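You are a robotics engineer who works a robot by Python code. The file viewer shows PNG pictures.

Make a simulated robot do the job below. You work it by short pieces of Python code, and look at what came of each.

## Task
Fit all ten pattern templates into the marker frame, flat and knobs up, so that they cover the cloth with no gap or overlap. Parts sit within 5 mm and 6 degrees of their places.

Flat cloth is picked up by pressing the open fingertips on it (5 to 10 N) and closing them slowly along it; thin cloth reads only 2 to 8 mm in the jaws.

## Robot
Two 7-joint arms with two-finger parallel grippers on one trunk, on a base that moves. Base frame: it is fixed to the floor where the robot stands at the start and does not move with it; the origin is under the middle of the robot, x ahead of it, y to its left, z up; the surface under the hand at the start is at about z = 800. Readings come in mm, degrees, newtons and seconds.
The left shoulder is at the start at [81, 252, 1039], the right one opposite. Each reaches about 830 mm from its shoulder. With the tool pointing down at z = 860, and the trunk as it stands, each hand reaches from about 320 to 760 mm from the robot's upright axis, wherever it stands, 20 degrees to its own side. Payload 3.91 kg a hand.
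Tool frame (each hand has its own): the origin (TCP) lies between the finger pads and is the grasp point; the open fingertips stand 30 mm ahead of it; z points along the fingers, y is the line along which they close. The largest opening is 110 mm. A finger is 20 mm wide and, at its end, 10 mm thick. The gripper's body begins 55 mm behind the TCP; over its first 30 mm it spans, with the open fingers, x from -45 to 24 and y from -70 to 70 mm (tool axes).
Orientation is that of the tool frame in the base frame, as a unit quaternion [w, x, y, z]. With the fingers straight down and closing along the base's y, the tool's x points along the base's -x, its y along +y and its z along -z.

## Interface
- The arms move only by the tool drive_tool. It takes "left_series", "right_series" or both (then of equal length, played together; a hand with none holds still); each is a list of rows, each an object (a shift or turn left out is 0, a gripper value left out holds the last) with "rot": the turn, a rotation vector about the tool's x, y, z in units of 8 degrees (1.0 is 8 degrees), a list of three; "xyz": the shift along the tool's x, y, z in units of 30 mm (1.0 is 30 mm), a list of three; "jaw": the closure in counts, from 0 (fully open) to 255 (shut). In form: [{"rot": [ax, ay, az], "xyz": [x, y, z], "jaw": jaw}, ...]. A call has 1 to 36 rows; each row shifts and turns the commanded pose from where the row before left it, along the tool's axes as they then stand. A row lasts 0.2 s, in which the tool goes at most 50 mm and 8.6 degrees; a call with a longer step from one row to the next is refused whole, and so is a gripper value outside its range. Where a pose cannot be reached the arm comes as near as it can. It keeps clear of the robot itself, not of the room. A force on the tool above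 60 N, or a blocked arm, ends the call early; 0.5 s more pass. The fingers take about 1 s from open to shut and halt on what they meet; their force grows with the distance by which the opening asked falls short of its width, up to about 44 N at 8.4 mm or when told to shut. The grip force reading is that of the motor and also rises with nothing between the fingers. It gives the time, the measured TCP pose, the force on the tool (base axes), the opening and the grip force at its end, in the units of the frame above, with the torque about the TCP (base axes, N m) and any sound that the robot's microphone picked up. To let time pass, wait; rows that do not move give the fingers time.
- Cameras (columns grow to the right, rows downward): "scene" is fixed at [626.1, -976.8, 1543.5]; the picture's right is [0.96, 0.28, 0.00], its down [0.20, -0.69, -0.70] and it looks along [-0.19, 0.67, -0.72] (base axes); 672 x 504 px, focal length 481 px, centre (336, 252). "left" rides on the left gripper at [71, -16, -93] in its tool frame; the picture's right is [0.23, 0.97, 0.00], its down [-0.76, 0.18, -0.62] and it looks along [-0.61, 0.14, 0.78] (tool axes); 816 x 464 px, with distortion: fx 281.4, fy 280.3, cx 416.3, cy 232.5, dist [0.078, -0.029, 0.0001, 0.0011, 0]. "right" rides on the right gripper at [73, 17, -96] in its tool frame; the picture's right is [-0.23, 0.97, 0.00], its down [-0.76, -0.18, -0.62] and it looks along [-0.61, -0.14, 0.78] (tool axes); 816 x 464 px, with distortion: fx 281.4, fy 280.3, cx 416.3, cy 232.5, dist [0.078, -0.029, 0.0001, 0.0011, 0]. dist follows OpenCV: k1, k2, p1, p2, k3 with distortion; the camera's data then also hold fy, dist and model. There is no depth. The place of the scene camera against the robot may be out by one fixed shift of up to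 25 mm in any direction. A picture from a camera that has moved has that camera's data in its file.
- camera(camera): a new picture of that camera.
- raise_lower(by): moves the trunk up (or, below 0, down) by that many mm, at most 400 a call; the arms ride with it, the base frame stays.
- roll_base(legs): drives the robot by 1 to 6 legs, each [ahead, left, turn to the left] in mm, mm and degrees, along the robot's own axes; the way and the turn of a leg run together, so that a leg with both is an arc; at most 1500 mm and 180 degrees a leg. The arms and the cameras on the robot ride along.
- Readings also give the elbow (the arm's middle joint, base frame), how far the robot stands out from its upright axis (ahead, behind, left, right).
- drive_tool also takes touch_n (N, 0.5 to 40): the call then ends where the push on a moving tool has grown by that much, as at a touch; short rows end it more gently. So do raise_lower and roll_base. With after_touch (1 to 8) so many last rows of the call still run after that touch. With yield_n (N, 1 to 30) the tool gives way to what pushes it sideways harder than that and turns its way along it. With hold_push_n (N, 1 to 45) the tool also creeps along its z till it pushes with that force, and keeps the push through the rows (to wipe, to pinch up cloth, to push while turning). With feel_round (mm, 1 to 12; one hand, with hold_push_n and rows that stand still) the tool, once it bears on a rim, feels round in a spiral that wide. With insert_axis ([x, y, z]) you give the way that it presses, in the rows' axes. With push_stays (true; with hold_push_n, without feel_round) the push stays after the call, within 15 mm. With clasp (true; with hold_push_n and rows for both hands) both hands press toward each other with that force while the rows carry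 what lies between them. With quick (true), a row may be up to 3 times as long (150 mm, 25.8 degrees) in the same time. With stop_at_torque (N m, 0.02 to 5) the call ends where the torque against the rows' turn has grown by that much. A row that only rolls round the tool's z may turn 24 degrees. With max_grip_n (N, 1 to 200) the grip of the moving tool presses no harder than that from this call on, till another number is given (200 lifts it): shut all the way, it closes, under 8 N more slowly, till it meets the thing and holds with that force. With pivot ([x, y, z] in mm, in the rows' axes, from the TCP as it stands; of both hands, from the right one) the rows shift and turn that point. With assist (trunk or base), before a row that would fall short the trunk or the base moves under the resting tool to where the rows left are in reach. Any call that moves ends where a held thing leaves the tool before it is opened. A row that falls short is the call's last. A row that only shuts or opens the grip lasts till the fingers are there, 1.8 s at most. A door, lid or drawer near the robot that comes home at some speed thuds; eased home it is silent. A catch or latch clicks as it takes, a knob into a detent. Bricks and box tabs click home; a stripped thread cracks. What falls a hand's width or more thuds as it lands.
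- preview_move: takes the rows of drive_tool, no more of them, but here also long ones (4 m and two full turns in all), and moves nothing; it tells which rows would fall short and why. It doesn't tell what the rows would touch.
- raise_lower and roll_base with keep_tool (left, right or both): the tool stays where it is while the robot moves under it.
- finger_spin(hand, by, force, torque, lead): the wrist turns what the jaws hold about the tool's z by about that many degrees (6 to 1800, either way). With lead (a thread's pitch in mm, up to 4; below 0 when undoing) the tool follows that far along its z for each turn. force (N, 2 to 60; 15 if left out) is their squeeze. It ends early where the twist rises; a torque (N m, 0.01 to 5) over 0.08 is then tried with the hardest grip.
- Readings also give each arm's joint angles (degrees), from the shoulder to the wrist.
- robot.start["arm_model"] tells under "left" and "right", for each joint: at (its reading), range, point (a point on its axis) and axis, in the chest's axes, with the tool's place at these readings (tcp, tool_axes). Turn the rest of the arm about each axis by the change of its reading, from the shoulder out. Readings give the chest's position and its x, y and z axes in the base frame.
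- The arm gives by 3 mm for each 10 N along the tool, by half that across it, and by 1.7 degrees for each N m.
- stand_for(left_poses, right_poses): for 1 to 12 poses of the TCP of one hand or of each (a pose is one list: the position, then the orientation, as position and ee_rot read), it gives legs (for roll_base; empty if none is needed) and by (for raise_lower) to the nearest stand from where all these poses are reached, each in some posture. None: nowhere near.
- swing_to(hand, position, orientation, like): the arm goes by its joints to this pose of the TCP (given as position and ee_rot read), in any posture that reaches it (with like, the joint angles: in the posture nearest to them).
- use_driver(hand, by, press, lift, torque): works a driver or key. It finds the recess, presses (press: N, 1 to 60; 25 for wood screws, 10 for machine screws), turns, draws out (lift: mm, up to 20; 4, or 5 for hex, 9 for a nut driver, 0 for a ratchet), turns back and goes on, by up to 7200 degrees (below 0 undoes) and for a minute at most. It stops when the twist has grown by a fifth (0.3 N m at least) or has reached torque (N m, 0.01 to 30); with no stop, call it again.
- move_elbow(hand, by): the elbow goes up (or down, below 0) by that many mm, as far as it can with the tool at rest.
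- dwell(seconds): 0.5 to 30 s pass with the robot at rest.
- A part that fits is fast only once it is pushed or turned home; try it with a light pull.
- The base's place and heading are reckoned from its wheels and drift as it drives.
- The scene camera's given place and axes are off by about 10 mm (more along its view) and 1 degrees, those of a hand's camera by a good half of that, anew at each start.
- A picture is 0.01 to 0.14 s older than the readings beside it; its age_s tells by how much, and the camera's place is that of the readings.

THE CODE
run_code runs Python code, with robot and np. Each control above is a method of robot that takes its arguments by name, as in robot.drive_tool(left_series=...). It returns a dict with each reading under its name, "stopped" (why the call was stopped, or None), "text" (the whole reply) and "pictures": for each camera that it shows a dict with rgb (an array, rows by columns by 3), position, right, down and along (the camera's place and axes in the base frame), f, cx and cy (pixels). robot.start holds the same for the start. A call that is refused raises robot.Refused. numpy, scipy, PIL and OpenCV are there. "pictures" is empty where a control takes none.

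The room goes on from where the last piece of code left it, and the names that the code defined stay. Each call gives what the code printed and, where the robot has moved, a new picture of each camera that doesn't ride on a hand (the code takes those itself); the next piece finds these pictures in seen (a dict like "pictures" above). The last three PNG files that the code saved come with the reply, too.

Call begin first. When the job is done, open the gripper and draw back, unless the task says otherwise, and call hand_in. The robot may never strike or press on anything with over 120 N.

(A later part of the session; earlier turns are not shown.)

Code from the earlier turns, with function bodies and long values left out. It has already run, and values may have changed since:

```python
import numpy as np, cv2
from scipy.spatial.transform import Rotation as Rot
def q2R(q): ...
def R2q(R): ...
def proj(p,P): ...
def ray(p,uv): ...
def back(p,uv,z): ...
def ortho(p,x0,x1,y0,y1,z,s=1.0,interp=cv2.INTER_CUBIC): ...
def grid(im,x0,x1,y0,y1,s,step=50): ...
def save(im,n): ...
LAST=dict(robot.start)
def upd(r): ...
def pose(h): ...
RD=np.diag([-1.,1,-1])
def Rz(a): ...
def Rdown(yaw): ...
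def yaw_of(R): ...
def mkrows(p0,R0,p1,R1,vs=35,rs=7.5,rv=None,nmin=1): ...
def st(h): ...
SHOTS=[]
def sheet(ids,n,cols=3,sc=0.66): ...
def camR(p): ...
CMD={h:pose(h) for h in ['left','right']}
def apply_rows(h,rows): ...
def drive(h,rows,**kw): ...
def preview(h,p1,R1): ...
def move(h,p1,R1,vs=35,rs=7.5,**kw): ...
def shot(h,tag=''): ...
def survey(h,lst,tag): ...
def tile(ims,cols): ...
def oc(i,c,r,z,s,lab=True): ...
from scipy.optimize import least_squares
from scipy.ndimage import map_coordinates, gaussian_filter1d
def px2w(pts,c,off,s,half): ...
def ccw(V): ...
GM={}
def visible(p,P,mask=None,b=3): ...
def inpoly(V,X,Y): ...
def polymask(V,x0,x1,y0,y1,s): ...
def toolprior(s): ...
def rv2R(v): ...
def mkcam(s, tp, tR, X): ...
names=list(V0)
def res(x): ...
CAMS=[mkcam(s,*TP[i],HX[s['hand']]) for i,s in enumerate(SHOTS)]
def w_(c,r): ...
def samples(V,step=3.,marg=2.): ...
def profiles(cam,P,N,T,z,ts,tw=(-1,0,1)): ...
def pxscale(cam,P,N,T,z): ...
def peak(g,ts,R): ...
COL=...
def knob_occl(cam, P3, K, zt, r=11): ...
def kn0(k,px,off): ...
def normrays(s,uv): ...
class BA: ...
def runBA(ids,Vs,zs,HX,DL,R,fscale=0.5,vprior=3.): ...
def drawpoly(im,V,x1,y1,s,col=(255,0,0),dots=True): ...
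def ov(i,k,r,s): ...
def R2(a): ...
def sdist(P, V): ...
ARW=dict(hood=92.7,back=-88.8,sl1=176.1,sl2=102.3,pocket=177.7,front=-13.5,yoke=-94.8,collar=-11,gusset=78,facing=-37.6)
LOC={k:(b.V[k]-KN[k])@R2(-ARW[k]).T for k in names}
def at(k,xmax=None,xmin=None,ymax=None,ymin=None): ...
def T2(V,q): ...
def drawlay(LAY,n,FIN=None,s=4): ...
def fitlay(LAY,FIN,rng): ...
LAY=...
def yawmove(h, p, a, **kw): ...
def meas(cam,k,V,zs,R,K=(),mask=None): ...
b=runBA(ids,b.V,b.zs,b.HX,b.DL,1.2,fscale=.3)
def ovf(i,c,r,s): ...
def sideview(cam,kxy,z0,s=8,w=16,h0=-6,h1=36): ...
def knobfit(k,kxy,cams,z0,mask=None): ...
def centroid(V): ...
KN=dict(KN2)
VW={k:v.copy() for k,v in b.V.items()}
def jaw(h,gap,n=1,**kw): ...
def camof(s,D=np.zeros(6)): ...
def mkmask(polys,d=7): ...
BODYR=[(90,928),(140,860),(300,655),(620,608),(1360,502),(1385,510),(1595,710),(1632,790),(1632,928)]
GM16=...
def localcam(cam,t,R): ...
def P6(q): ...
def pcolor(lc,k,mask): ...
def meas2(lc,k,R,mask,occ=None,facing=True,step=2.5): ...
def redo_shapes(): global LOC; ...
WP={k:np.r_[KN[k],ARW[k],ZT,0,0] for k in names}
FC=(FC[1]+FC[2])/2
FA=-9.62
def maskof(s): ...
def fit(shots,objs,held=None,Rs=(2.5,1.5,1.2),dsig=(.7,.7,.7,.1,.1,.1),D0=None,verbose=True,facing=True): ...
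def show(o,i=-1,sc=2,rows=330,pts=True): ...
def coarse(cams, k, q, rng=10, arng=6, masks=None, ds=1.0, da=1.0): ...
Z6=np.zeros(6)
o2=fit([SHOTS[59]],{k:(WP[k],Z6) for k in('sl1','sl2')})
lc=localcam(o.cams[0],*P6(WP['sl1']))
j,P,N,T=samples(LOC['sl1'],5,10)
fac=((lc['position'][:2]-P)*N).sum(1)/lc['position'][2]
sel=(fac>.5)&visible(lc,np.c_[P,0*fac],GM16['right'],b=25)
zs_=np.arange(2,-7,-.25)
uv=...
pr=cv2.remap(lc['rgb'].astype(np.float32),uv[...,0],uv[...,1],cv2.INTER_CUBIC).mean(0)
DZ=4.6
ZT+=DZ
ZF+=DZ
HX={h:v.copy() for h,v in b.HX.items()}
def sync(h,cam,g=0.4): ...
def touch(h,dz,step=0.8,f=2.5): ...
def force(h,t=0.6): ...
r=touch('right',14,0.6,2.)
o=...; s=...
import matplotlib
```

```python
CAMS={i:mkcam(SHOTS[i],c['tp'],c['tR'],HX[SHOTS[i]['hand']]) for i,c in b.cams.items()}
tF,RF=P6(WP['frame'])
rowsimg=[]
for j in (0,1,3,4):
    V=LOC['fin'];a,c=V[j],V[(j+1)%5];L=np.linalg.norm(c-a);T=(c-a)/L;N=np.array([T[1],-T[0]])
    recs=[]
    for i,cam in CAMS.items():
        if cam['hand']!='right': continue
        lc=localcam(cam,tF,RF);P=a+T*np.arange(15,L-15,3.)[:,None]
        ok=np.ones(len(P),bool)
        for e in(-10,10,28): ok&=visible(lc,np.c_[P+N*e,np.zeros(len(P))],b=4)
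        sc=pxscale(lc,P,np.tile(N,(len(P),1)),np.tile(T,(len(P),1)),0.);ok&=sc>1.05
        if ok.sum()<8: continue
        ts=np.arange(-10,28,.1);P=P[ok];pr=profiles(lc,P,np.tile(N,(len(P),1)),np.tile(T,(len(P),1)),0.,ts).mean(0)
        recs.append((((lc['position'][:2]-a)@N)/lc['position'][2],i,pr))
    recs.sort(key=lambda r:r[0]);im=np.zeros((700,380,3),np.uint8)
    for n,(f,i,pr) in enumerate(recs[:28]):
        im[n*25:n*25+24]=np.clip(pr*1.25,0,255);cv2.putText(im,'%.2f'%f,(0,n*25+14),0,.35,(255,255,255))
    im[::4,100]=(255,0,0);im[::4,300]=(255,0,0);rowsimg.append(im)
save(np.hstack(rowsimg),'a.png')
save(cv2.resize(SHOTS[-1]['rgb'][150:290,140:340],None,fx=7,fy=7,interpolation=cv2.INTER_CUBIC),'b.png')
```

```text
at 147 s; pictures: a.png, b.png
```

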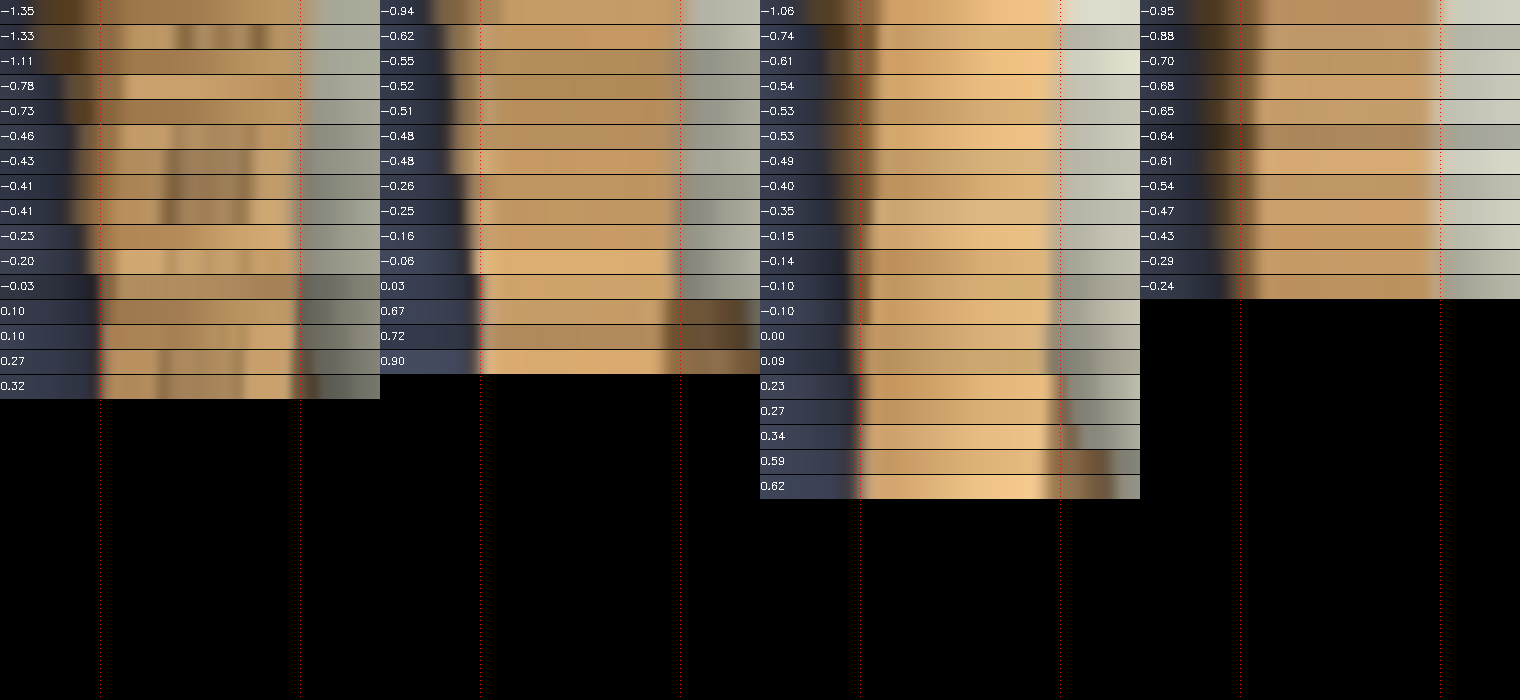

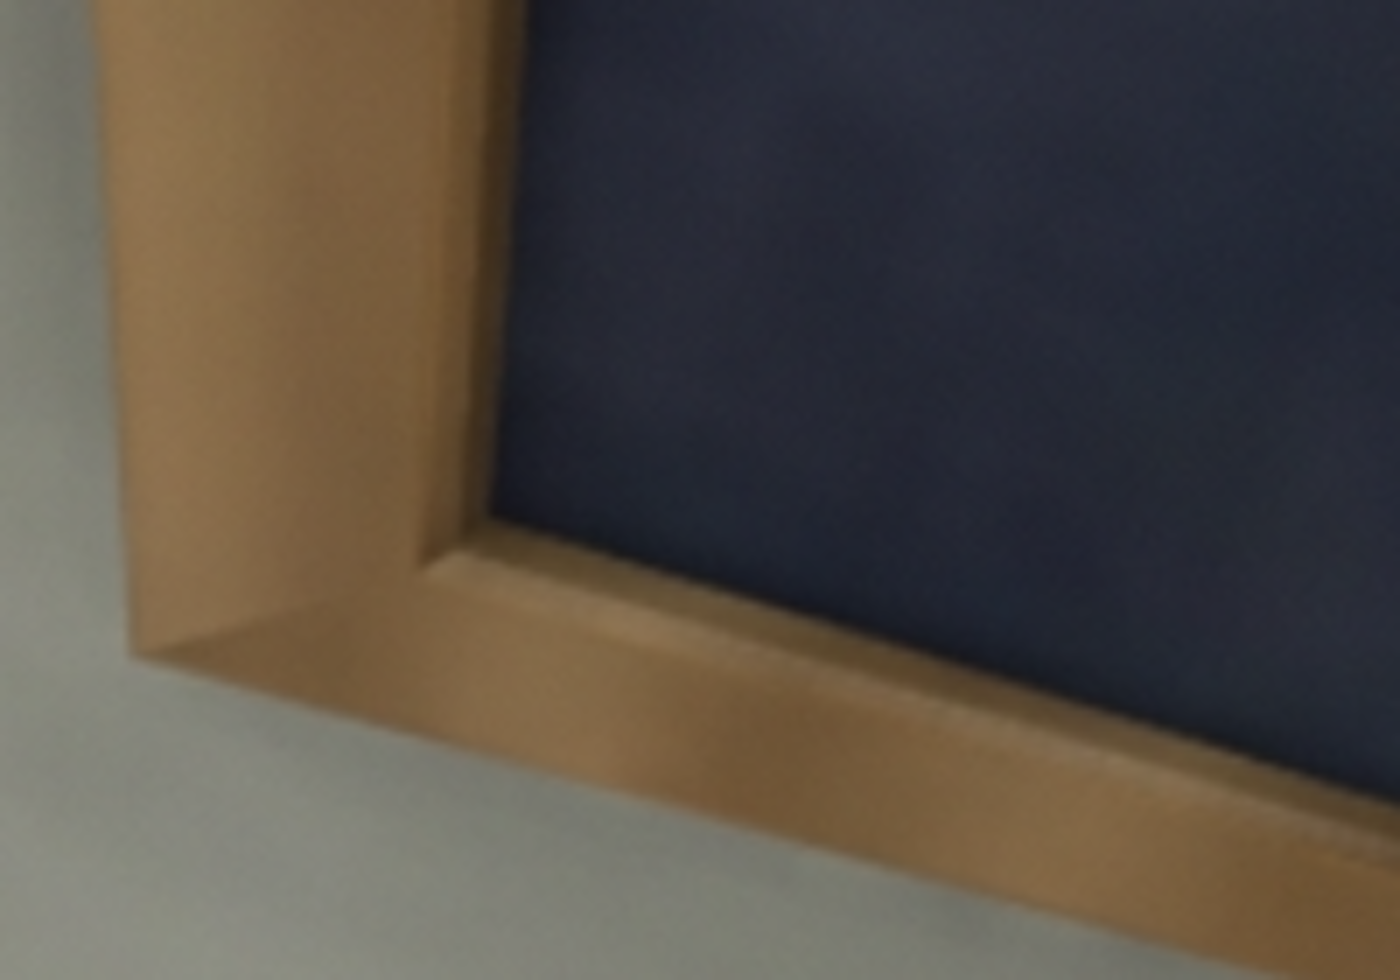

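```python
import inspect
LOC['fbot']=LOC['fin'].copy();FZ={'fin':0.,'fout':1.,'fbot':-4.4}
FS=('fin','fout','fbot')
_meas2=meas2
def measF(lc,k,R,mask,occ=None):
    j,P,N,T=samples(LOC[k],step=5,marg=5)
    if k!='fout':N=-N
    H=lc['position'][2];fac=((lc['position'][:2]-P)*N).sum(1)/H
    P3=np.c_[P,np.zeros(len(P))]
    ok=(fac>0.3) if k=='fbot' else (fac<0.0)&((fac>-0.75)|(k=='fout'))
    ok&=visible(lc,P3,mask,b=5)&visible(lc,np.c_[P+N*(R+2),P3[:,2]],mask,b=2)&visible(lc,np.c_[P-N*(R+2),P3[:,2]],mask,b=2)
    ok&=np.linalg.norm(P-lc['position'][:2],axis=1)<1.5*H
    if occ is not None and ok.any(): ok[ok]=~(occ(np.c_[P+N*2,P3[:,2]][ok]))
    if ok.sum()<3: return None
    j,P,N,T,fac=j[ok],P[ok],N[ok],T[ok],fac[ok]
    sc=pxscale(lc,P,N,T,0.)
    ts=np.arange(-R-2.1,R+2.11,0.15);pr=profiles(lc,P,N,T,0.,ts,tw=(-2,-1,0,1,2))
    if k=='fin': D=-pr[...,0];thr=8
    else: D=200*(pr[...,2]-pr[...,0])/(pr[...,2]+pr[...,0]+20);thr=4
    g=gaussian_filter1d(D,1.5 if k=='fin' else 3,axis=1,order=1)/0.15
    t,bb,ok=peak(g,ts,R);ok&=(bb/sc>thr)&(sc>0.6)
    if ok.sum()<3: return None
    uv=proj(lc,np.c_[P+N*t[:,None],np.zeros(len(P))])
    return dict(P=P[ok],N=N[ok],nr=np.c_[normrays(lc,uv[ok]),np.ones(ok.sum())],sc=sc[ok],uv=uv[ok],w=np.full(ok.sum(),1. if k=='fin' else .5),fac=fac[ok],t=t[ok],j=j[ok])
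def shift_edges(V,off):
    # off[j]=(d0,d1): outward offsets at both ends of edge j
    L=[]
    for j in range(len(V)):
        a,c=V[j],V[(j+1)%len(V)];T=(c-a)/np.linalg.norm(c-a);N=np.array([T[1],-T[0]]);L.append((a+N*off[j][0],c+N*off[j][1]))
    out=[]
    for j in range(len(V)):
        (a,c),(d,e)=L[j-1],L[j];s_=np.linalg.solve(np.stack([c-a,d-e],1),d-a);out.append(a+(c-a)*s_[0])
    return np.array(out)
for k in FS:
  for R in (2.5,1.5):
    V=LOC[k];A=[];y=[];W=[]
    for i,cam in CAMS.items():
        if cam['hand']!='right':continue
        m=measF(localcam(cam,tF+[0,0,FZ[k]],RF),k,R,GM['right'])
        if not m: continue
        for j,P,f,t,sc in zip(m['j'],m['P'],m['fac'],m['t'],m['sc']):
            u=np.linalg.norm(P-V[j])/np.linalg.norm(V[(j+1)%len(V)]-V[j]);row=np.zeros(2*len(V)+1);row[2*j]=1-u;row[2*j+1]=u;row[-1]=-f;A.append(row*sc);y.append(t*sc)
    A=np.array(A);y=np.array(y)
    o=least_squares(lambda x:np.r_[A@x-y,x*0.3],np.zeros(A.shape[1]),loss='cauchy',f_scale=.3)
    LOC[k]=shift_edges(V,o.x[:-1].reshape(-1,2)*(1 if k=='fout' else -1));FZ[k]+=o.x[-1]
  print(k,len(y),np.median(np.abs(o.fun)).round(2),'z',round(ZF+FZ[k],2),LOC[k].round(2).tolist())
```

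```text
fin 699 0.1 z 814.56 [[-130.53, 181.18], [-130.66, -180.59], [92.2, -180.59], [130.8, -141.83], [130.59, 180.7]]
fout 2143 0.15 z 815.25 [[-150.27, 199.99], [-150.48, -200.12], [150.14, -200.14], [149.88, 199.8]]
fbot 1433 0.19 z 810.14 [[-129.7, 180.19], [-129.58, -179.14], [92.0, -179.29], [130.13, -141.23], [129.78, 179.99]]
at 147 s; pictures: none, as the robot has not moved
```

```python
FIN=np.array([(-130.6,180.75),(-130.6,-180.75),(92.2,-180.75),(130.6,-141.8),(130.6,180.75)])
LAY0={k:v.copy() for k,v in LAY.items()}
for k in LAY0: LAY0[k][:2]+=np.array([-2,-2.])
for rng in (7,5,4): LAY0,gaps,info=fitlay(LAY0,FIN,rng)
print(gaps); print({k:v.round(2).tolist() for k,v in LAY0.items()})
for q in info: print(*q)
for k in names: print(k,(T2(LOC[k],LAY0[k])).round(1).tolist())
drawlay(LAY0,'b.png',FIN)
```

```text
[1.02750045 1.02297573]
{'hood': [66.18, -120.38, -0.35], 'back': [35.17, 120.13, -0.02], 'sl1': [-84.73, 114.15, 0.0], 'sl2': [-79.27, -11.96, -0.16], 'front': [32.68, -10.22, 0.06], 'yoke': [-92.15, -126.96, 0.17], 'pocket': [96.71, 54.05, 0.39], 'gusset': [109.12, -20.36, -0.03], 'collar': [-23.71, -127.22, -0.18], 'facing': [107.76, 127.32, -0.19]}
hood collar 1.06 0.79 1.21
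hood F 1.07 0.81 1.24
hood front 1.03 0.89 1.27
back sl1 1.0 0.81 1.18
back sl2 1.0 0.99 1.01
back front 1.0 0.79 1.07
back pocket 0.97 0.81 1.02
back facing 1.45 0.52 3.55
back F 1.01 0.69 3.64
sl1 back 1.0 0.81 1.19
sl1 F 1.07 0.91 1.15
sl1 sl2 1.09 1.08 1.1
sl2 back 1.0 0.99 1.01
sl2 sl1 1.09 1.08 1.1
sl2 front 0.99 0.6 1.16
sl2 yoke 1.07 0.96 1.15
sl2 F 0.9 0.85 0.95
front hood 1.03 0.85 1.21
front back 1.0 0.79 1.07
front sl2 0.99 0.63 1.15
front pocket 0.97 0.86 1.08
front gusset 0.96 0.95 0.97
front collar 0.98 0.85 1.11
front F 1.03 0.97 1.08
yoke collar 1.03 0.57 1.25
yoke F 1.11 1.0 1.19
yoke sl2 1.06 0.96 1.15
pocket back 0.97 0.81 1.02
pocket F 0.89 0.86 0.92
pocket front 0.98 0.87 1.14
gusset F 0.88 0.87 0.89
gusset front 0.96 0.95 0.97
collar hood 1.05 0.8 1.21
collar front 0.97 0.85 1.1
collar yoke 1.07 0.54 1.34
collar F 0.98 0.96 0.99
facing back 1.66 0.6 3.73
facing F 1.11 1.04 1.18
hood [[129.4, -75.9], [112.2, -75.7], [109.6, -67.8], [101.5, -61.5], [89.4, -57.2], [75.1, -55.9], [66.0, -56.7], [58.4, -57.9], [48.1, -61.8], [40.7, -67.8], [36.7, -75.8], [8.6, -75.7], [8.6, -102.4], [-1.2, -110.2], [8.7, -118.0], [8.6, -147.6], [-1.2, -155.2], [8.6, -162.8], [8.5, -179.7], [91.7, -179.7], [129.4, -141.9]]
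back [[-34.6, 179.8], [-34.5, 152.4], [-24.5, 144.1], [-34.5, 136.2], [-34.6, 54.7], [2.4, 54.6], [10.0, 44.9], [18.0, 54.6], [57.8, 54.6], [59.8, 63.8], [65.0, 71.5], [73.0, 76.8], [82.4, 78.6], [129.9, 78.6], [129.9, 95.7], [113.2, 98.2], [105.0, 102.2], [98.8, 105.1], [89.1, 115.7], [85.8, 128.2], [89.2, 140.7], [96.3, 148.4], [99.3, 151.4], [113.4, 158.2], [129.7, 160.6], [129.8, 179.8]]
sl1 [[-35.6, 70.5], [-35.5, 136.4], [-25.8, 144.1], [-35.7, 151.8], [-35.4, 179.6], [-129.7, 179.6], [-129.4, 29.0]]
sl2 [[-35.7, -27.7], [-26.0, -19.9], [-35.5, -12.1], [-35.6, -3.8], [-26.2, 4.0], [-35.6, 12.3], [-35.6, 69.3], [-129.6, 27.7], [-129.8, -74.6], [-104.3, -74.5], [-96.3, -64.3], [-87.9, -74.6], [-35.6, -74.5]]
front [[83.0, 29.5], [73.0, 31.2], [64.8, 36.6], [59.5, 44.4], [57.6, 53.6], [18.2, 53.6], [10.0, 43.4], [1.9, 53.5], [-34.5, 53.7], [-34.5, 12.1], [-24.7, 3.9], [-34.6, -4.3], [-34.5, -11.9], [-24.7, -20.0], [-34.6, -28.5], [-34.6, -74.5], [-22.5, -74.8], [-14.2, -64.5], [-5.9, -74.6], [36.5, -74.7], [39.5, -67.1], [47.9, -60.6], [60.9, -56.1], [75.1, -54.8], [89.9, -56.4], [102.1, -60.8], [109.9, -67.0], [113.4, -74.8], [129.5, -74.9], [129.6, -53.4], [55.2, -20.1], [129.6, 13.0], [129.6, 29.5]]
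yoke [[-129.4, -179.7], [-44.5, -179.6], [-49.1, -175.7], [-54.4, -164.0], [-57.3, -148.3], [-58.6, -132.2], [-58.3, -119.7], [-57.0, -106.2], [-54.0, -91.7], [-49.2, -80.8], [-41.3, -75.7], [-88.6, -75.5], [-96.3, -66.1], [-104.0, -75.6], [-129.6, -75.7]]
pocket [[129.7, 77.6], [82.1, 77.6], [72.6, 75.7], [65.6, 70.8], [60.5, 63.4], [58.5, 53.6], [60.4, 44.8], [65.0, 37.9], [72.1, 32.7], [81.9, 30.5], [129.7, 30.5]]
gusset [[129.7, 12.0], [57.5, -20.1], [129.7, -52.4]]
collar [[-6.2, -75.6], [-14.1, -65.9], [-21.9, -75.6], [-40.5, -75.7], [-48.0, -80.8], [-52.8, -91.3], [-55.8, -105.2], [-57.1, -117.8], [-57.4, -134.3], [-55.9, -150.7], [-52.5, -166.0], [-47.7, -176.0], [-41.4, -179.8], [7.6, -179.8], [7.5, -163.4], [-2.7, -155.2], [7.5, -147.1], [7.4, -118.5], [-2.7, -110.2], [7.4, -102.4], [7.6, -75.7]]
facing [[116.0, 157.3], [111.8, 156.1], [99.1, 149.8], [90.2, 140.0], [89.0, 136.5], [86.7, 128.1], [89.7, 116.1], [95.7, 109.2], [104.7, 104.4], [116.7, 101.1], [129.4, 99.6], [129.6, 159.1]]
at 147 s; pictures: b.png
```

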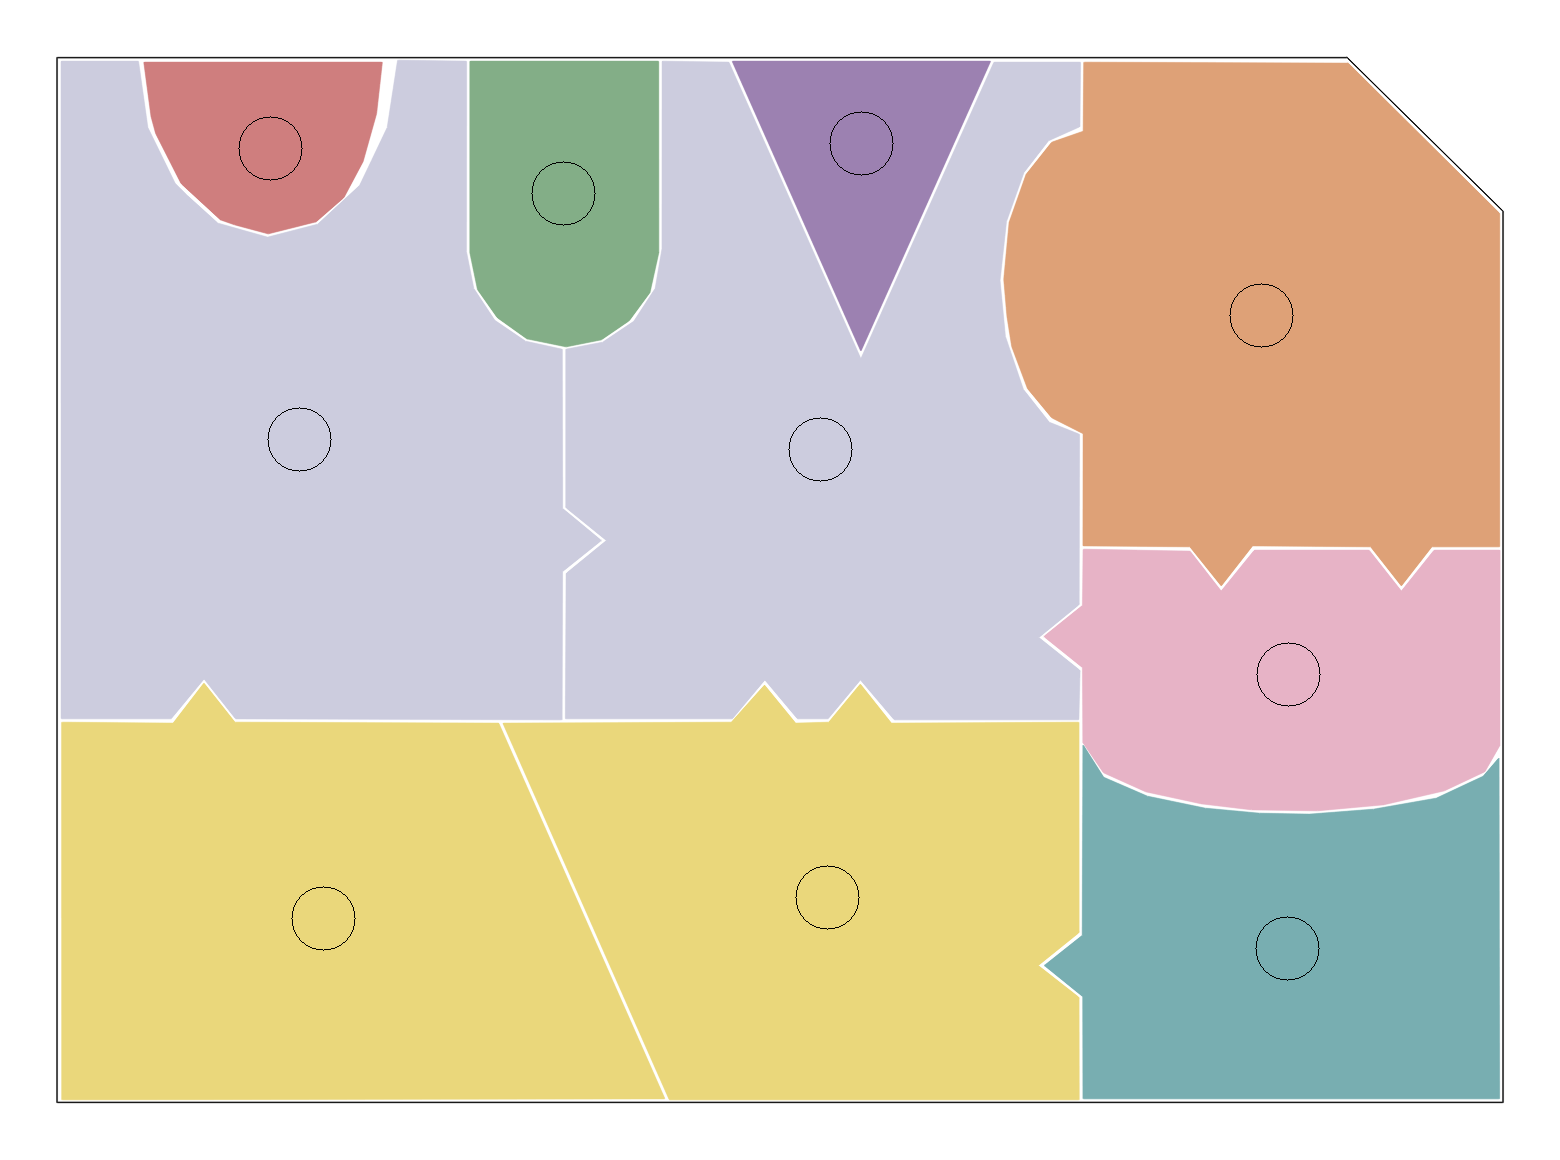

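```python
BODYL=[(95,928),(265,700),(272,690),(395,545),(1200,655),(1285,800),(1350,928)]
_mc={}
def GMX(h,gap,d=7):
    key=(h,round(gap),d)
    if key in _mc: return _mc[key]
    s=[x for x in SHOTS if x['hand']==h][0];cam=mkcam(s,np.zeros(3),np.eye(3),HX[h])
    m=mkmask([BODYR if h=='right' else BODYL],1)
    for sg in(1,-1):
        for (x0,x1,y0,y1,z0,z1) in[(-10.5,10.5,0,10.5,0,30.5),(-11.5,11.5,0,16,-45,8),(-13,13,2,21,-56,-36)]:
            P=np.array([[x,sg*(gap/2+y),z] for x in(x0,x1) for y in(y0,y1) for z in np.linspace(z0,z1,5)])
            uv=proj(cam,P);uv=uv[uv[:,0]>-5000]
            if len(uv)>2: cv2.fillConvexPoly(m,cv2.convexHull(uv.astype(np.int32)),1)
    _mc[key]=cv2.dilate(m,np.ones((d,d),np.uint8));return _mc[key]
def maskof(s): return GM[s['hand']] if s['gap']>105 else GMX(s['hand'],s['gap'])
def mview(s):
    im=s['rgb'].copy();m=GMX(s['hand'],s['gap'],1);e=cv2.morphologyEx(m,cv2.MORPH_GRADIENT,np.ones((2,2),np.uint8));im[e>0]=(255,0,0);return im
def fit(shots,objs,held=None,Rs=(2.5,1.5,1.2),dsig=(.7,.7,.7,.1,.1,.1),D0=None,verbose=True,facing=True):
    ks=list(objs);ns=len(shots);pri=[toolprior(s) for s in shots]
    x0=np.r_[np.zeros(6*ns),np.concatenate([objs[k][0] for k in ks]+([held[1]] if held else []))]
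    sig=np.r_[np.tile(dsig,ns),np.concatenate([np.asarray(objs[k][1],float) for k in ks]+([np.asarray(held[2],float)] if held else []))]
    x=x0.copy();free=np.where(sig>0)[0]
    if D0 is not None: x[:6*ns]=np.ravel(D0)
    def camx(x,i): D=x[6*i:6*i+6];return mkcam(shots[i],pri[i][0]+D[:3],rv2R(D[3:])@pri[i][1],HX[shots[i]['hand']])
    def opose(x,a,cam):
        t,R=P6(x[6*ns+6*a:6*ns+6*a+6])
        if a==len(ks): L=cam['tR']@RD;return cam['tp']+L@t,L@R
        return t,R
    allk=ks+([held[0]] if held else [])
    for R in Rs:
        M=[]
        for i,s in enumerate(shots):
            cam=camx(x,i);ps=[opose(x,a,cam) for a in range(len(allk))]
            for a,k in enumerate(allk):
                t0,Rm=ps[a]
                if k!='frame' and np.linalg.norm(t0[:2]-cam['position'][:2])>90+1.5*(cam['position'][2]-t0[2]): continue
                for kk in(FS if k=='frame' else (k,)):
                    t=t0+Rm[:,2]*FZ.get(kk,0)
                    def occ(P3):
                        W=P3@Rm.T+t;bad=np.zeros(len(W),bool);C=cam['position']
                        for a2,k2 in enumerate(allk):
                            if a2==a: continue
                            t2,R2_=ps[a2]
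                            if k2=='frame':
                                if t[2]<t2[2]+1.5:
                                    for dz,mg in((0,-0.3),(1.2,1.2)):
                                        f=(t2[2]+dz-W[:,2])/(C[2]-W[:,2]);Q=(W+(C-W)*np.maximum(f,0)[:,None]-t2)@R2_
                                        bad|=(sdist(Q[:,:2],LOC['fin'])>mg)&(sdist(Q[:,:2],LOC['fout'])<1)
                                continue
                            if np.linalg.norm(t2[:2]-t[:2])>(400 if k=='frame' else 220): continue
                            bad|=knob_occl(cam,W,[t2[:2]],t2[2],10)
                            if t2[2]>t[2]+0.8 or k=='frame':
                                for dz in(0,-4.5):
                                    f=(t2[2]+dz-W[:,2])/(C[2]-W[:,2]);Q=(W+(C-W)*np.maximum(f,0)[:,None]-t2)@R2_
                                    bad|=sdist(Q[:,:2],LOC[k2])<(1.0 if k!='frame' else 1.5)
                        return bad
                    lc=localcam(cam,t,Rm)
                    m=measF(lc,kk,R,maskof(s),occ) if k=='frame' else meas2(lc,kk,R,maskof(s),occ,facing)
                    if m: m.update(i=i,a=a,k=kk);M.append(m)
        if not M: print('no measurements');return None
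        def r1(x,m,cam):
            t,Rm=opose(x,m['a'],cam);C=Rm.T@(cam['position']-t)-[0,0,FZ.get(m['k'],0)];d=m['nr']@(Rm.T@camR(cam)).T
            Q=C[:2]+d[:,:2]*(-C[2]/d[:,2])[:,None];return ((Q-m['P'])*m['N']).sum(1)*m['sc']
        def rs(x):
            cams=[camx(x,i) for i in range(ns)];return [r1(x,m,cams[m['i']]) for m in M]
        w0=np.concatenate([m['w'] for m in M]);fs=0.25*R+0.1;off=np.cumsum([0]+[len(m['w']) for m in M])
        for it in range(5):
            r=np.concatenate(rs(x))
            if it==0:
                J=np.zeros((len(r),len(free)));cams=[camx(x,i) for i in range(ns)]
                for c,p in enumerate(free):
                    y=x.copy();y[p]+=1e-3;bi=p//6;cy=camx(y,bi) if bi<ns else None
                    for n,m in enumerate(M):
                        if (bi<ns and m['i']==bi) or (bi>=ns and m['a']==bi-ns):
                            J[off[n]:off[n+1],c]=(r1(y,m,cy or cams[m['i']])-r[off[n]:off[n+1]])/1e-3
            w=0.2*w0/fs**2/(1+(r/fs)**2)
            Hh=J.T@(J*w[:,None])+np.diag(1/sig[free]**2)
            x[free]-=np.linalg.solve(Hh,J.T@(w*r)+(x-x0)[free]/sig[free]**2)
    o=BA();o.x=x;o.cams=[camx(x,i) for i in range(ns)];o.q={k:x[6*ns+6*a:6*ns+6*a+6].copy() for a,k in enumerate(allk)}
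    cov=np.zeros((len(x),len(x)));cov[np.ix_(free,free)]=np.linalg.inv(Hh);sd=np.sqrt(np.diag(cov));o.sd={k:sd[6*ns+6*a:6*ns+6*a+6] for a,k in enumerate(allk)};o.D=x[:6*ns].reshape(-1,6);o.Dsd=sd[:6*ns].reshape(-1,6)
    for m,r in zip(M,rs(x)): m['r']=r
    o.M=M;o.allk=allk;o.poses=[[opose(x,a,c) for a in range(len(allk))] for c in o.cams]
    if verbose:
        stt={}
        for m in M: stt.setdefault(m['k'],[]).extend(m['r'])
        print(' fit:',' '.join(f"{k}:{len(v)}/{np.median(np.abs(v)):.2f}" for k,v in stt.items()),'D',o.D[-1].round(2).tolist())
    return o
def show(o,i=-1,sc=2,rows=330,pts=True):
    i=i%len(o.cams);cam=o.cams[i];im=cv2.resize(cam['rgb'][:rows],None,fx=sc,fy=sc,interpolation=cv2.INTER_CUBIC)
    for k,(t,R) in zip(o.allk,o.poses[i]):
        for kk in(FS if k=='frame' else (k,)):
            P=samples(LOC[kk],2,0)[1];uv=proj(cam,np.c_[P,np.full(len(P),FZ.get(kk,0))]@R.T+t)
            for u in (uv+.5)*sc-.5:
                if 0<=u[0]<im.shape[1]-1 and 0<=u[1]<im.shape[0]-1: im[int(round(u[1])),int(round(u[0]))]=(255,0,0)
    if pts:
        for m in o.M:
            if m['i']==i:
                for u,r in zip((m['uv']+.5)*sc-.5,m['r']): cv2.circle(im,(int(round(u[0])),int(round(u[1]))),1,(0,255,255) if abs(r)<.6 else (255,0,255),-1)
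    return im
LOC['fin']=np.array([(-130.58,180.8),(-130.62,-180.65),(92.2,-180.65),(130.7,-141.8),(130.65,180.8)])
def others(k): return {m:(WP[m],Z6) for m in WP if m!=k}
def locate(h,k,rng=8,arng=6,sig=(5,5,3,0,0,0),extra=()):
    s=shot(h,'loc '+k);c=camof(s)
    q,scr=coarse([c],k,WP[k],rng,arng,[maskof(s)])
    ob=others(k);ob[k]=(q,sig);o=fit(list(extra)+[s],ob)
    print(k,'was',WP[k].round(2).tolist(),'now',o.q[k].round(2).tolist(),'score',round(float(scr)));WP[k]=o.q[k];sync(h,o.cams[-1]);return o
WP['back'][:3]=[633,-427,-84.5]
move('right',[615,-427,925],Rdown(5))
o=locate('right','back',12,8)
save(show(o),'a.png')
save(tile([mview(SHOTS[58]),mview(SHOTS[60]),mview(SHOTS[56]),mview(SHOTS[21])],2),'b.png')
```

```text
fit: sl2:32/0.23 pocket:47/0.22 gusset:46/0.14 collar:17/0.15 fin:3/0.78 fout:23/0.06 back:176/0.10 D [0.05, -0.43, 0.07, -0.07, 0.02, 0.01]
back was [633.0, -427.0, -84.5, 804.51, 0.0, 0.0] now [633.17, -427.5, -83.77, 804.51, 0.0, 0.0] score 13214
at 150 s; pictures: scene, a.png, b.png
```

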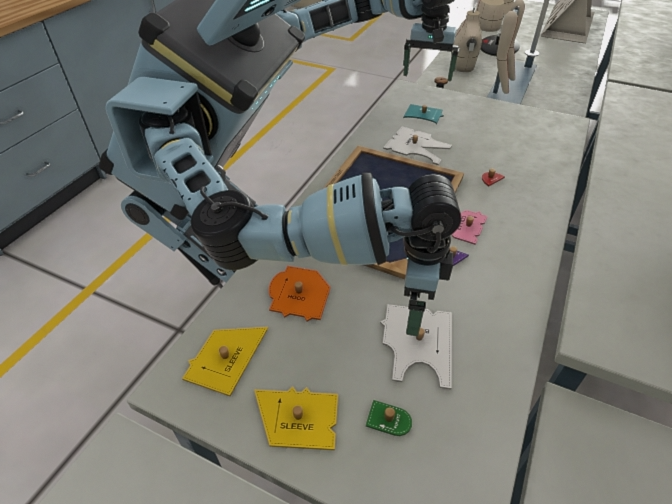

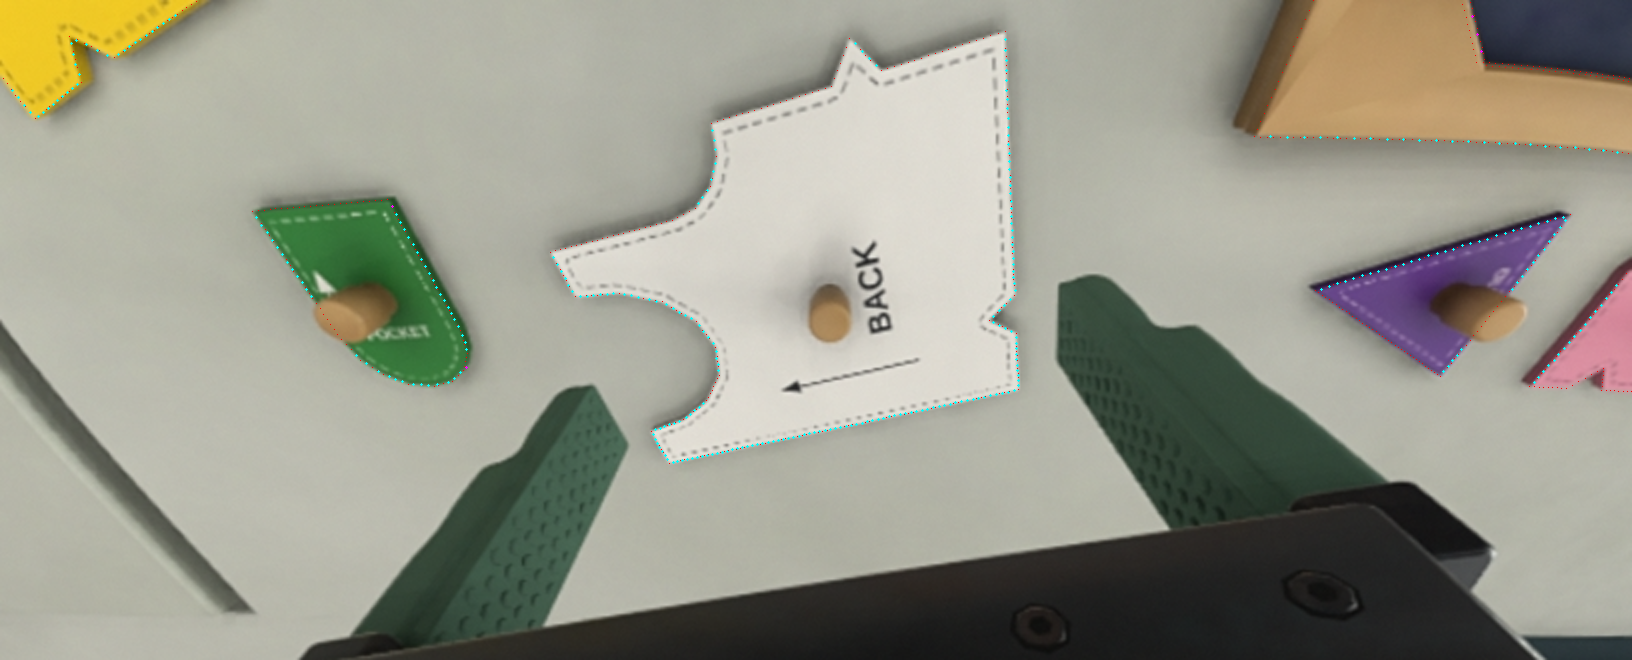

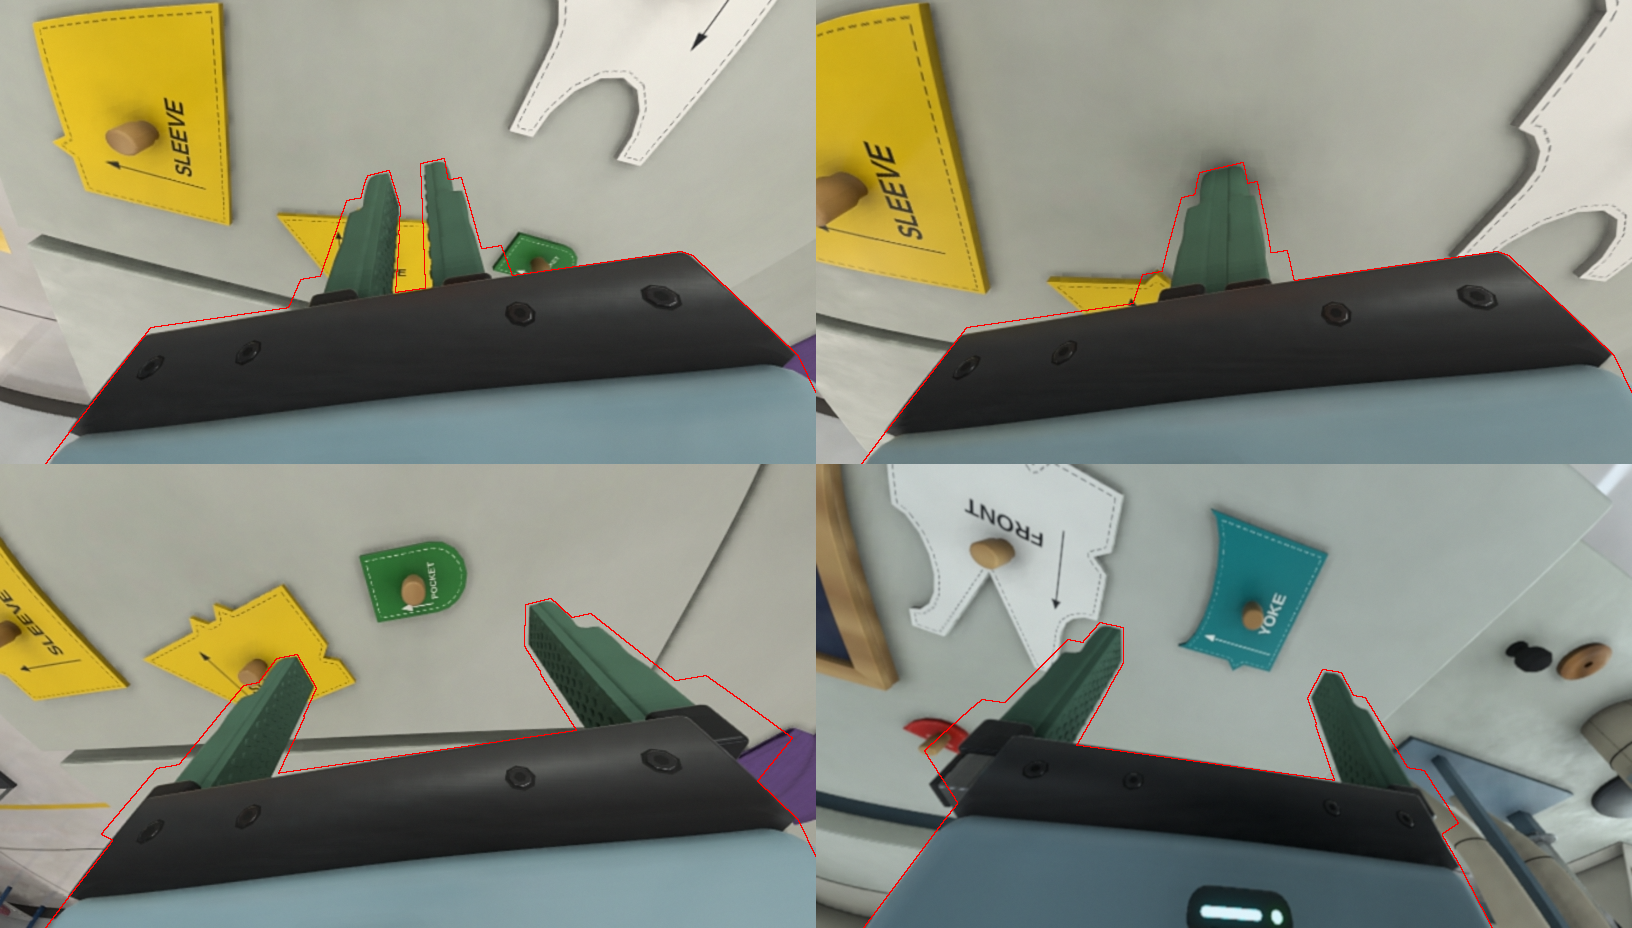

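```python
def wrap(a): return (a+180)%360-180
def tilt_of(R): return Rot.from_matrix(R@Rdown(yaw_of(R)).T).as_rotvec(degrees=True)[:2]
def correct(h,cam,p,R,**kw):
    # move so that the true pose (cam) becomes p,R
    cp,cR=CMD[h];return move(h,cp+(np.asarray(p)-cam['tp']),R@cam['tR'].T@cR,**kw)
HELD={}
def inhand(cam,q):
    t,R=P6(q);L=cam['tR']@RD;tl=L.T@(t-cam['tp']);Rl=L.T@R
    yw=np.degrees(np.arctan2(Rl[1,0],Rl[0,0]));rv=Rot.from_matrix(Rl@Rz(-yw)).as_rotvec(degrees=True)
    return np.r_[tl[:2],yw,tl[2],rv[:2]]
def pick(h,k,yaw,hgt=35.,grip=25,gap=34,lift=14,Rt=None):
    Rt=Rdown(yaw) if Rt is None else Rt
    def tgt(up): return np.r_[WP[k][:2],WP[k][3]+13]-Rt[:,2]*(hgt-13+up)
    if abs(LAST[h+'_finger_gap']-gap)>3: jaw(h,gap)
    move(h,tgt(30),Rt,vs=25)
    o=locate(h,k,5,3)
    correct(h,o.cams[-1],tgt(0),Rt,vs=8,touch_n=6)
    if LAST['stopped']: print('blocked',st(h));return o
    s=shot(h,'pregrasp '+k);ob=others(k);ob[k]=(WP[k],(1,1,.5,0,0,0));o=fit([s],ob,Rs=(1.5,1.2));c=o.cams[0];WP[k]=o.q[k]
    e=tgt(0)-c['tp'];print('pregrasp err',e.round(2),'tilt',tilt_of(c['tR']).round(2))
    if np.abs(e).max()>0.7 or np.degrees(Rot.from_matrix(Rt@c['tR'].T).magnitude())>.25:
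        correct(h,c,tgt(0),Rt)
        s=shot(h,'pregrasp '+k);ob[k]=(WP[k],(1,1,.5,0,0,0));o=fit([s],ob,Rs=(1.5,1.2));c=o.cams[0];WP[k]=o.q[k]
        print('pregrasp err',(tgt(0)-c['tp']).round(2),'tilt',tilt_of(c['tR']).round(2))
    q0=inhand(c,WP[k])
    drive(h,[{'jaw':255*(1-g/110)} for g in np.linspace(gap,18,4)]+[{'jaw':255}],max_grip_n=grip);print(st(h))
    move(h,CMD[h][0]+[0,0,lift],CMD[h][1],vs=5)
    s=shot(h,'held '+k);q0[1]=0
    o=fit([s],others(k),held=(k,q0,(2,2,3,2,1,1)),Rs=(3,2,1.2,1.0));HELD[h]=(k,o.q[k])
    print('in hand',o.q[k].round(2),'sd',o.sd[k].round(2),'expected',q0.round(2));print(st(h));sync(h,o.cams[0])
    return o
o=pick('right','back',5)
save(show(o),'a.png')
```

```text
fit: pocket:46/0.13 gusset:14/0.28 fout:8/0.19 back:122/0.10 D [-0.04, -0.5, -0.38, -0.03, 0.03, 0.03]
back was [633.17, -427.5, -83.77, 804.51, 0.0, 0.0] now [633.27, -427.8, -83.74, 804.51, 0.0, 0.0] score 8002
 fit: pocket:23/0.13 back:115/0.08 D [0.15, -0.68, 0.38, -0.03, 0.05, 0.02]
pregrasp err [-0.13  1.11 -0.68] tilt [ 0.05 -0.05]
 fit: pocket:23/0.22 back:105/0.36 D [0.03, 0.78, 1.09, 0.06, 0.01, -0.02]
pregrasp err [ 0.37 -2.02 -1.69] tilt [ 0.17 -0.09]
right p=[ 632.8 -426.7  840.1] yaw=4.59 tilt=0.16 F=[-0.2, -0.2, -0.7] T=[0.01, 0.0, 0.02] gap=14.9 gf=21.7 q=[118, 47, -80, 62, 84, -93, 10] stop=None
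 fit: pocket:38/0.12 gusset:8/0.10 fout:4/0.09 back:127/0.09 D [-0.36, -0.54, 0.43, -0.02, 0.01, 0.04]
in hand [  0.05   0.64 -88.38 -34.86  -0.09  -0.08] sd [0.05 0.08 0.06 0.09 0.12 0.13] expected [  0.12   0.   -88.56 -36.68  -0.16   0.11]
right p=[ 634.5 -427.6  853.1] yaw=4.59 tilt=0.26 F=[0.6, 0.5, -0.8] T=[-0.01, -0.04, 0.01] gap=14.9 gf=21.6 q=[119, 47, -79, 62, 84, -95, 10] stop=None
at 156 s; pictures: scene, a.png
```

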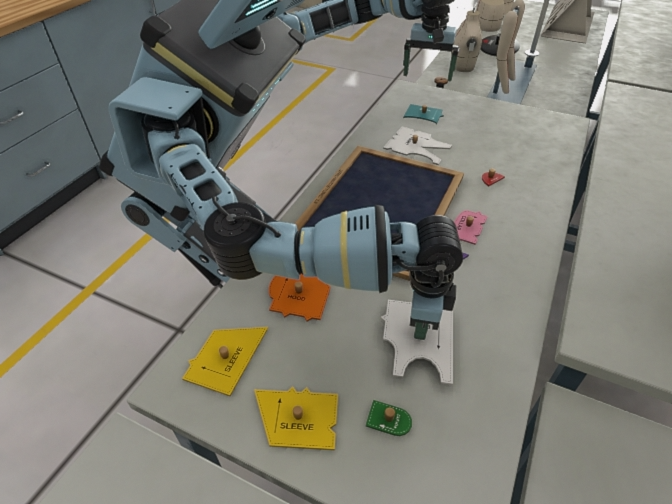

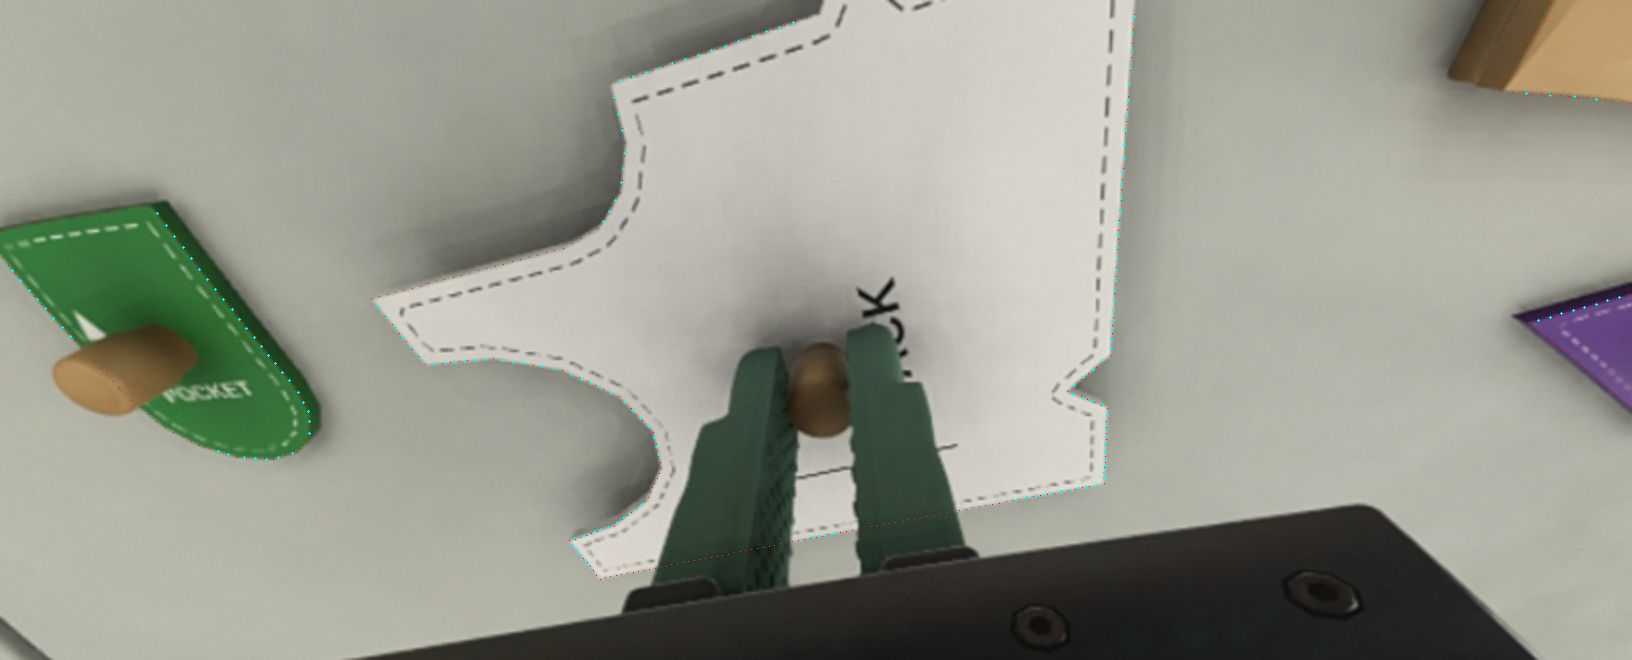

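```python
ZS=814.6
def f2w(l):
    F=WP['frame'];return np.r_[F[:2]+R2(F[2])@np.asarray(l[:2]),F[2]+l[2]]
def w2f(q):
    F=WP['frame'];return np.r_[R2(-F[2])@(np.asarray(q[:2])-F[:2]),wrap(q[2]-F[2])]
def q6of(t,R):
    yw=np.degrees(np.arctan2(R[1,0],R[0,0]));rv=Rot.from_matrix(R@Rz(-yw)).as_rotvec(degrees=True);return np.r_[t[:2],yw,t[2],rv[:2]]
def toolfor(h,l,z):
    w=f2w(l);t,R=P6(np.r_[w,z,0,0]);tl,Rl=P6(HELD[h][1]);L=R@Rl.T
    return t-L@tl,L@RD
PLACED=[]
def look(h,free=(),verbose=True,hs=(.3,.3,.3,.3,.2,.2)):
    k,q=HELD[h];s=shot(h,'servo '+k);ob=others(k)
    for m in PLACED:
        if m!=k: ob[m]=(WP[m],(1,1,.7,0,0,0) if m in free else (.1,.1,.05,0,0,0))
    o=fit([s],ob,held=(k,q,hs),Rs=(3,1.8,1.2,0.9),verbose=verbose)
    HELD[h]=(k,o.q[k]);o.w=q6of(*o.poses[0][-1]);o.l=w2f(o.w);o.k=k
    return o
def rep(o,l):
    e=o.l-l;e[2]=wrap(e[2])
    print(f"  {o.k} err(frame) {e.round(2)} z={o.w[3]:.2f} tilt={o.w[4:].round(2)} sd={o.Dsd[0].round(2)} inhand={o.q[o.k].round(2)} F={LAST[o.cams[0]['hand']+'_wrist_force']}");return e
def servo(h,l,z,n=4,tol=0.15,atol=0.1,gain=1.,verbose=False,ztol=0.6):
    for it in range(n+1):
        o=look(h,verbose=verbose or it==0);e=rep(o,l)
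        if (np.abs(e[:2]).max()<tol and abs(e[2])<atol and abs(o.w[3]-z)<ztol) or it==n: break
        p,R=toolfor(h,l,z);c=o.cams[0];cp,cR=CMD[h]
        move(h,cp+gain*(p-c['tp']),rv2R(gain*Rot.from_matrix(R@c['tR'].T).as_rotvec(degrees=True))@cR,vs=4)
    return o
def carry(h,l,z=826,zt=900,via=None):
    p,R=CMD[h];move(h,np.r_[p[:2],zt],R,vs=20)
    p,R=toolfor(h,l,z)
    if via is not None: move(h,np.r_[(CMD[h][0][:2]+p[:2])/2,zt],Rdown(via),vs=25,rs=6)
    t=preview(h,np.r_[p[:2],zt],R)
    if 'every row' not in t: print(t);return False
    move(h,np.r_[p[:2],zt],R,vs=25,rs=6);return True
h='right';L=LAY0['back'].copy()
carry(h,L)
o=servo(h,L,850,n=1)
p,R=toolfor(h,L,826);correct(h,o.cams[0],p,R,vs=8)
o=servo(h,L,823,n=5,verbose=True)
save(show(o),'a.png')
```

```text
fit: front:27/0.17 collar:58/0.12 facing:30/0.22 fout:66/0.10 fbot:53/0.18 back:117/0.10 D [1.11, 0.46, -0.33, -0.03, -0.05, -0.05]
  back err(frame) [-0.16  0.57  0.12] z=862.99 tilt=[-0.41  0.04] sd=[0.18 0.17 0.07 0.06 0.05 0.03] inhand=[  0.06   0.57 -88.39 -34.71  -0.21  -0.06] F=[-0.5, 0.9, 0.1]
  back err(frame) [ 0.1  -0.06  0.02] z=851.50 tilt=[0.07 0.21] sd=[0.17 0.17 0.06 0.06 0.05 0.03] inhand=[  0.05   0.56 -88.41 -34.72  -0.23  -0.04] F=[0.9, -0.6, -1.0]
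 fit: collar:38/0.12 fout:69/0.15 fbot:56/0.13 back:119/0.08 D [0.37, 0.73, 0.17, 0.02, 0.02, -0.08]
  back err(frame) [-1.35  0.98  0.03] z=825.21 tilt=[ 0.23 -0.24] sd=[0.19 0.17 0.07 0.07 0.06 0.04] inhand=[  0.06   0.55 -88.39 -34.74  -0.16  -0.08] F=[-0.7, 0.4, -0.3]
 fit: collar:39/0.10 fout:65/0.15 fbot:56/0.12 back:121/0.09 D [0.71, -0.07, -0.91, -0.06, -0.09, 0.01]
  back err(frame) [ 0.57 -1.08  0.04] z=823.05 tilt=[-0.34  0.14] sd=[0.19 0.17 0.07 0.07 0.06 0.04] inhand=[  0.06   0.54 -88.38 -34.75  -0.13  -0.08] F=[0.0, -1.0, -0.8]
 fit: collar:38/0.15 fout:64/0.16 fbot:56/0.16 back:124/0.09 D [0.81, 0.58, -0.69, -0.01, -0.06, -0.03]
  back err(frame) [ 0.1   0.14 -0.03] z=823.35 tilt=[-0.2   0.06] sd=[0.2  0.17 0.08 0.07 0.06 0.04] inhand=[  0.06   0.53 -88.39 -34.76  -0.11  -0.06] F=[-0.1, 0.8, -1.1]
at 165 s; pictures: scene, a.png
```

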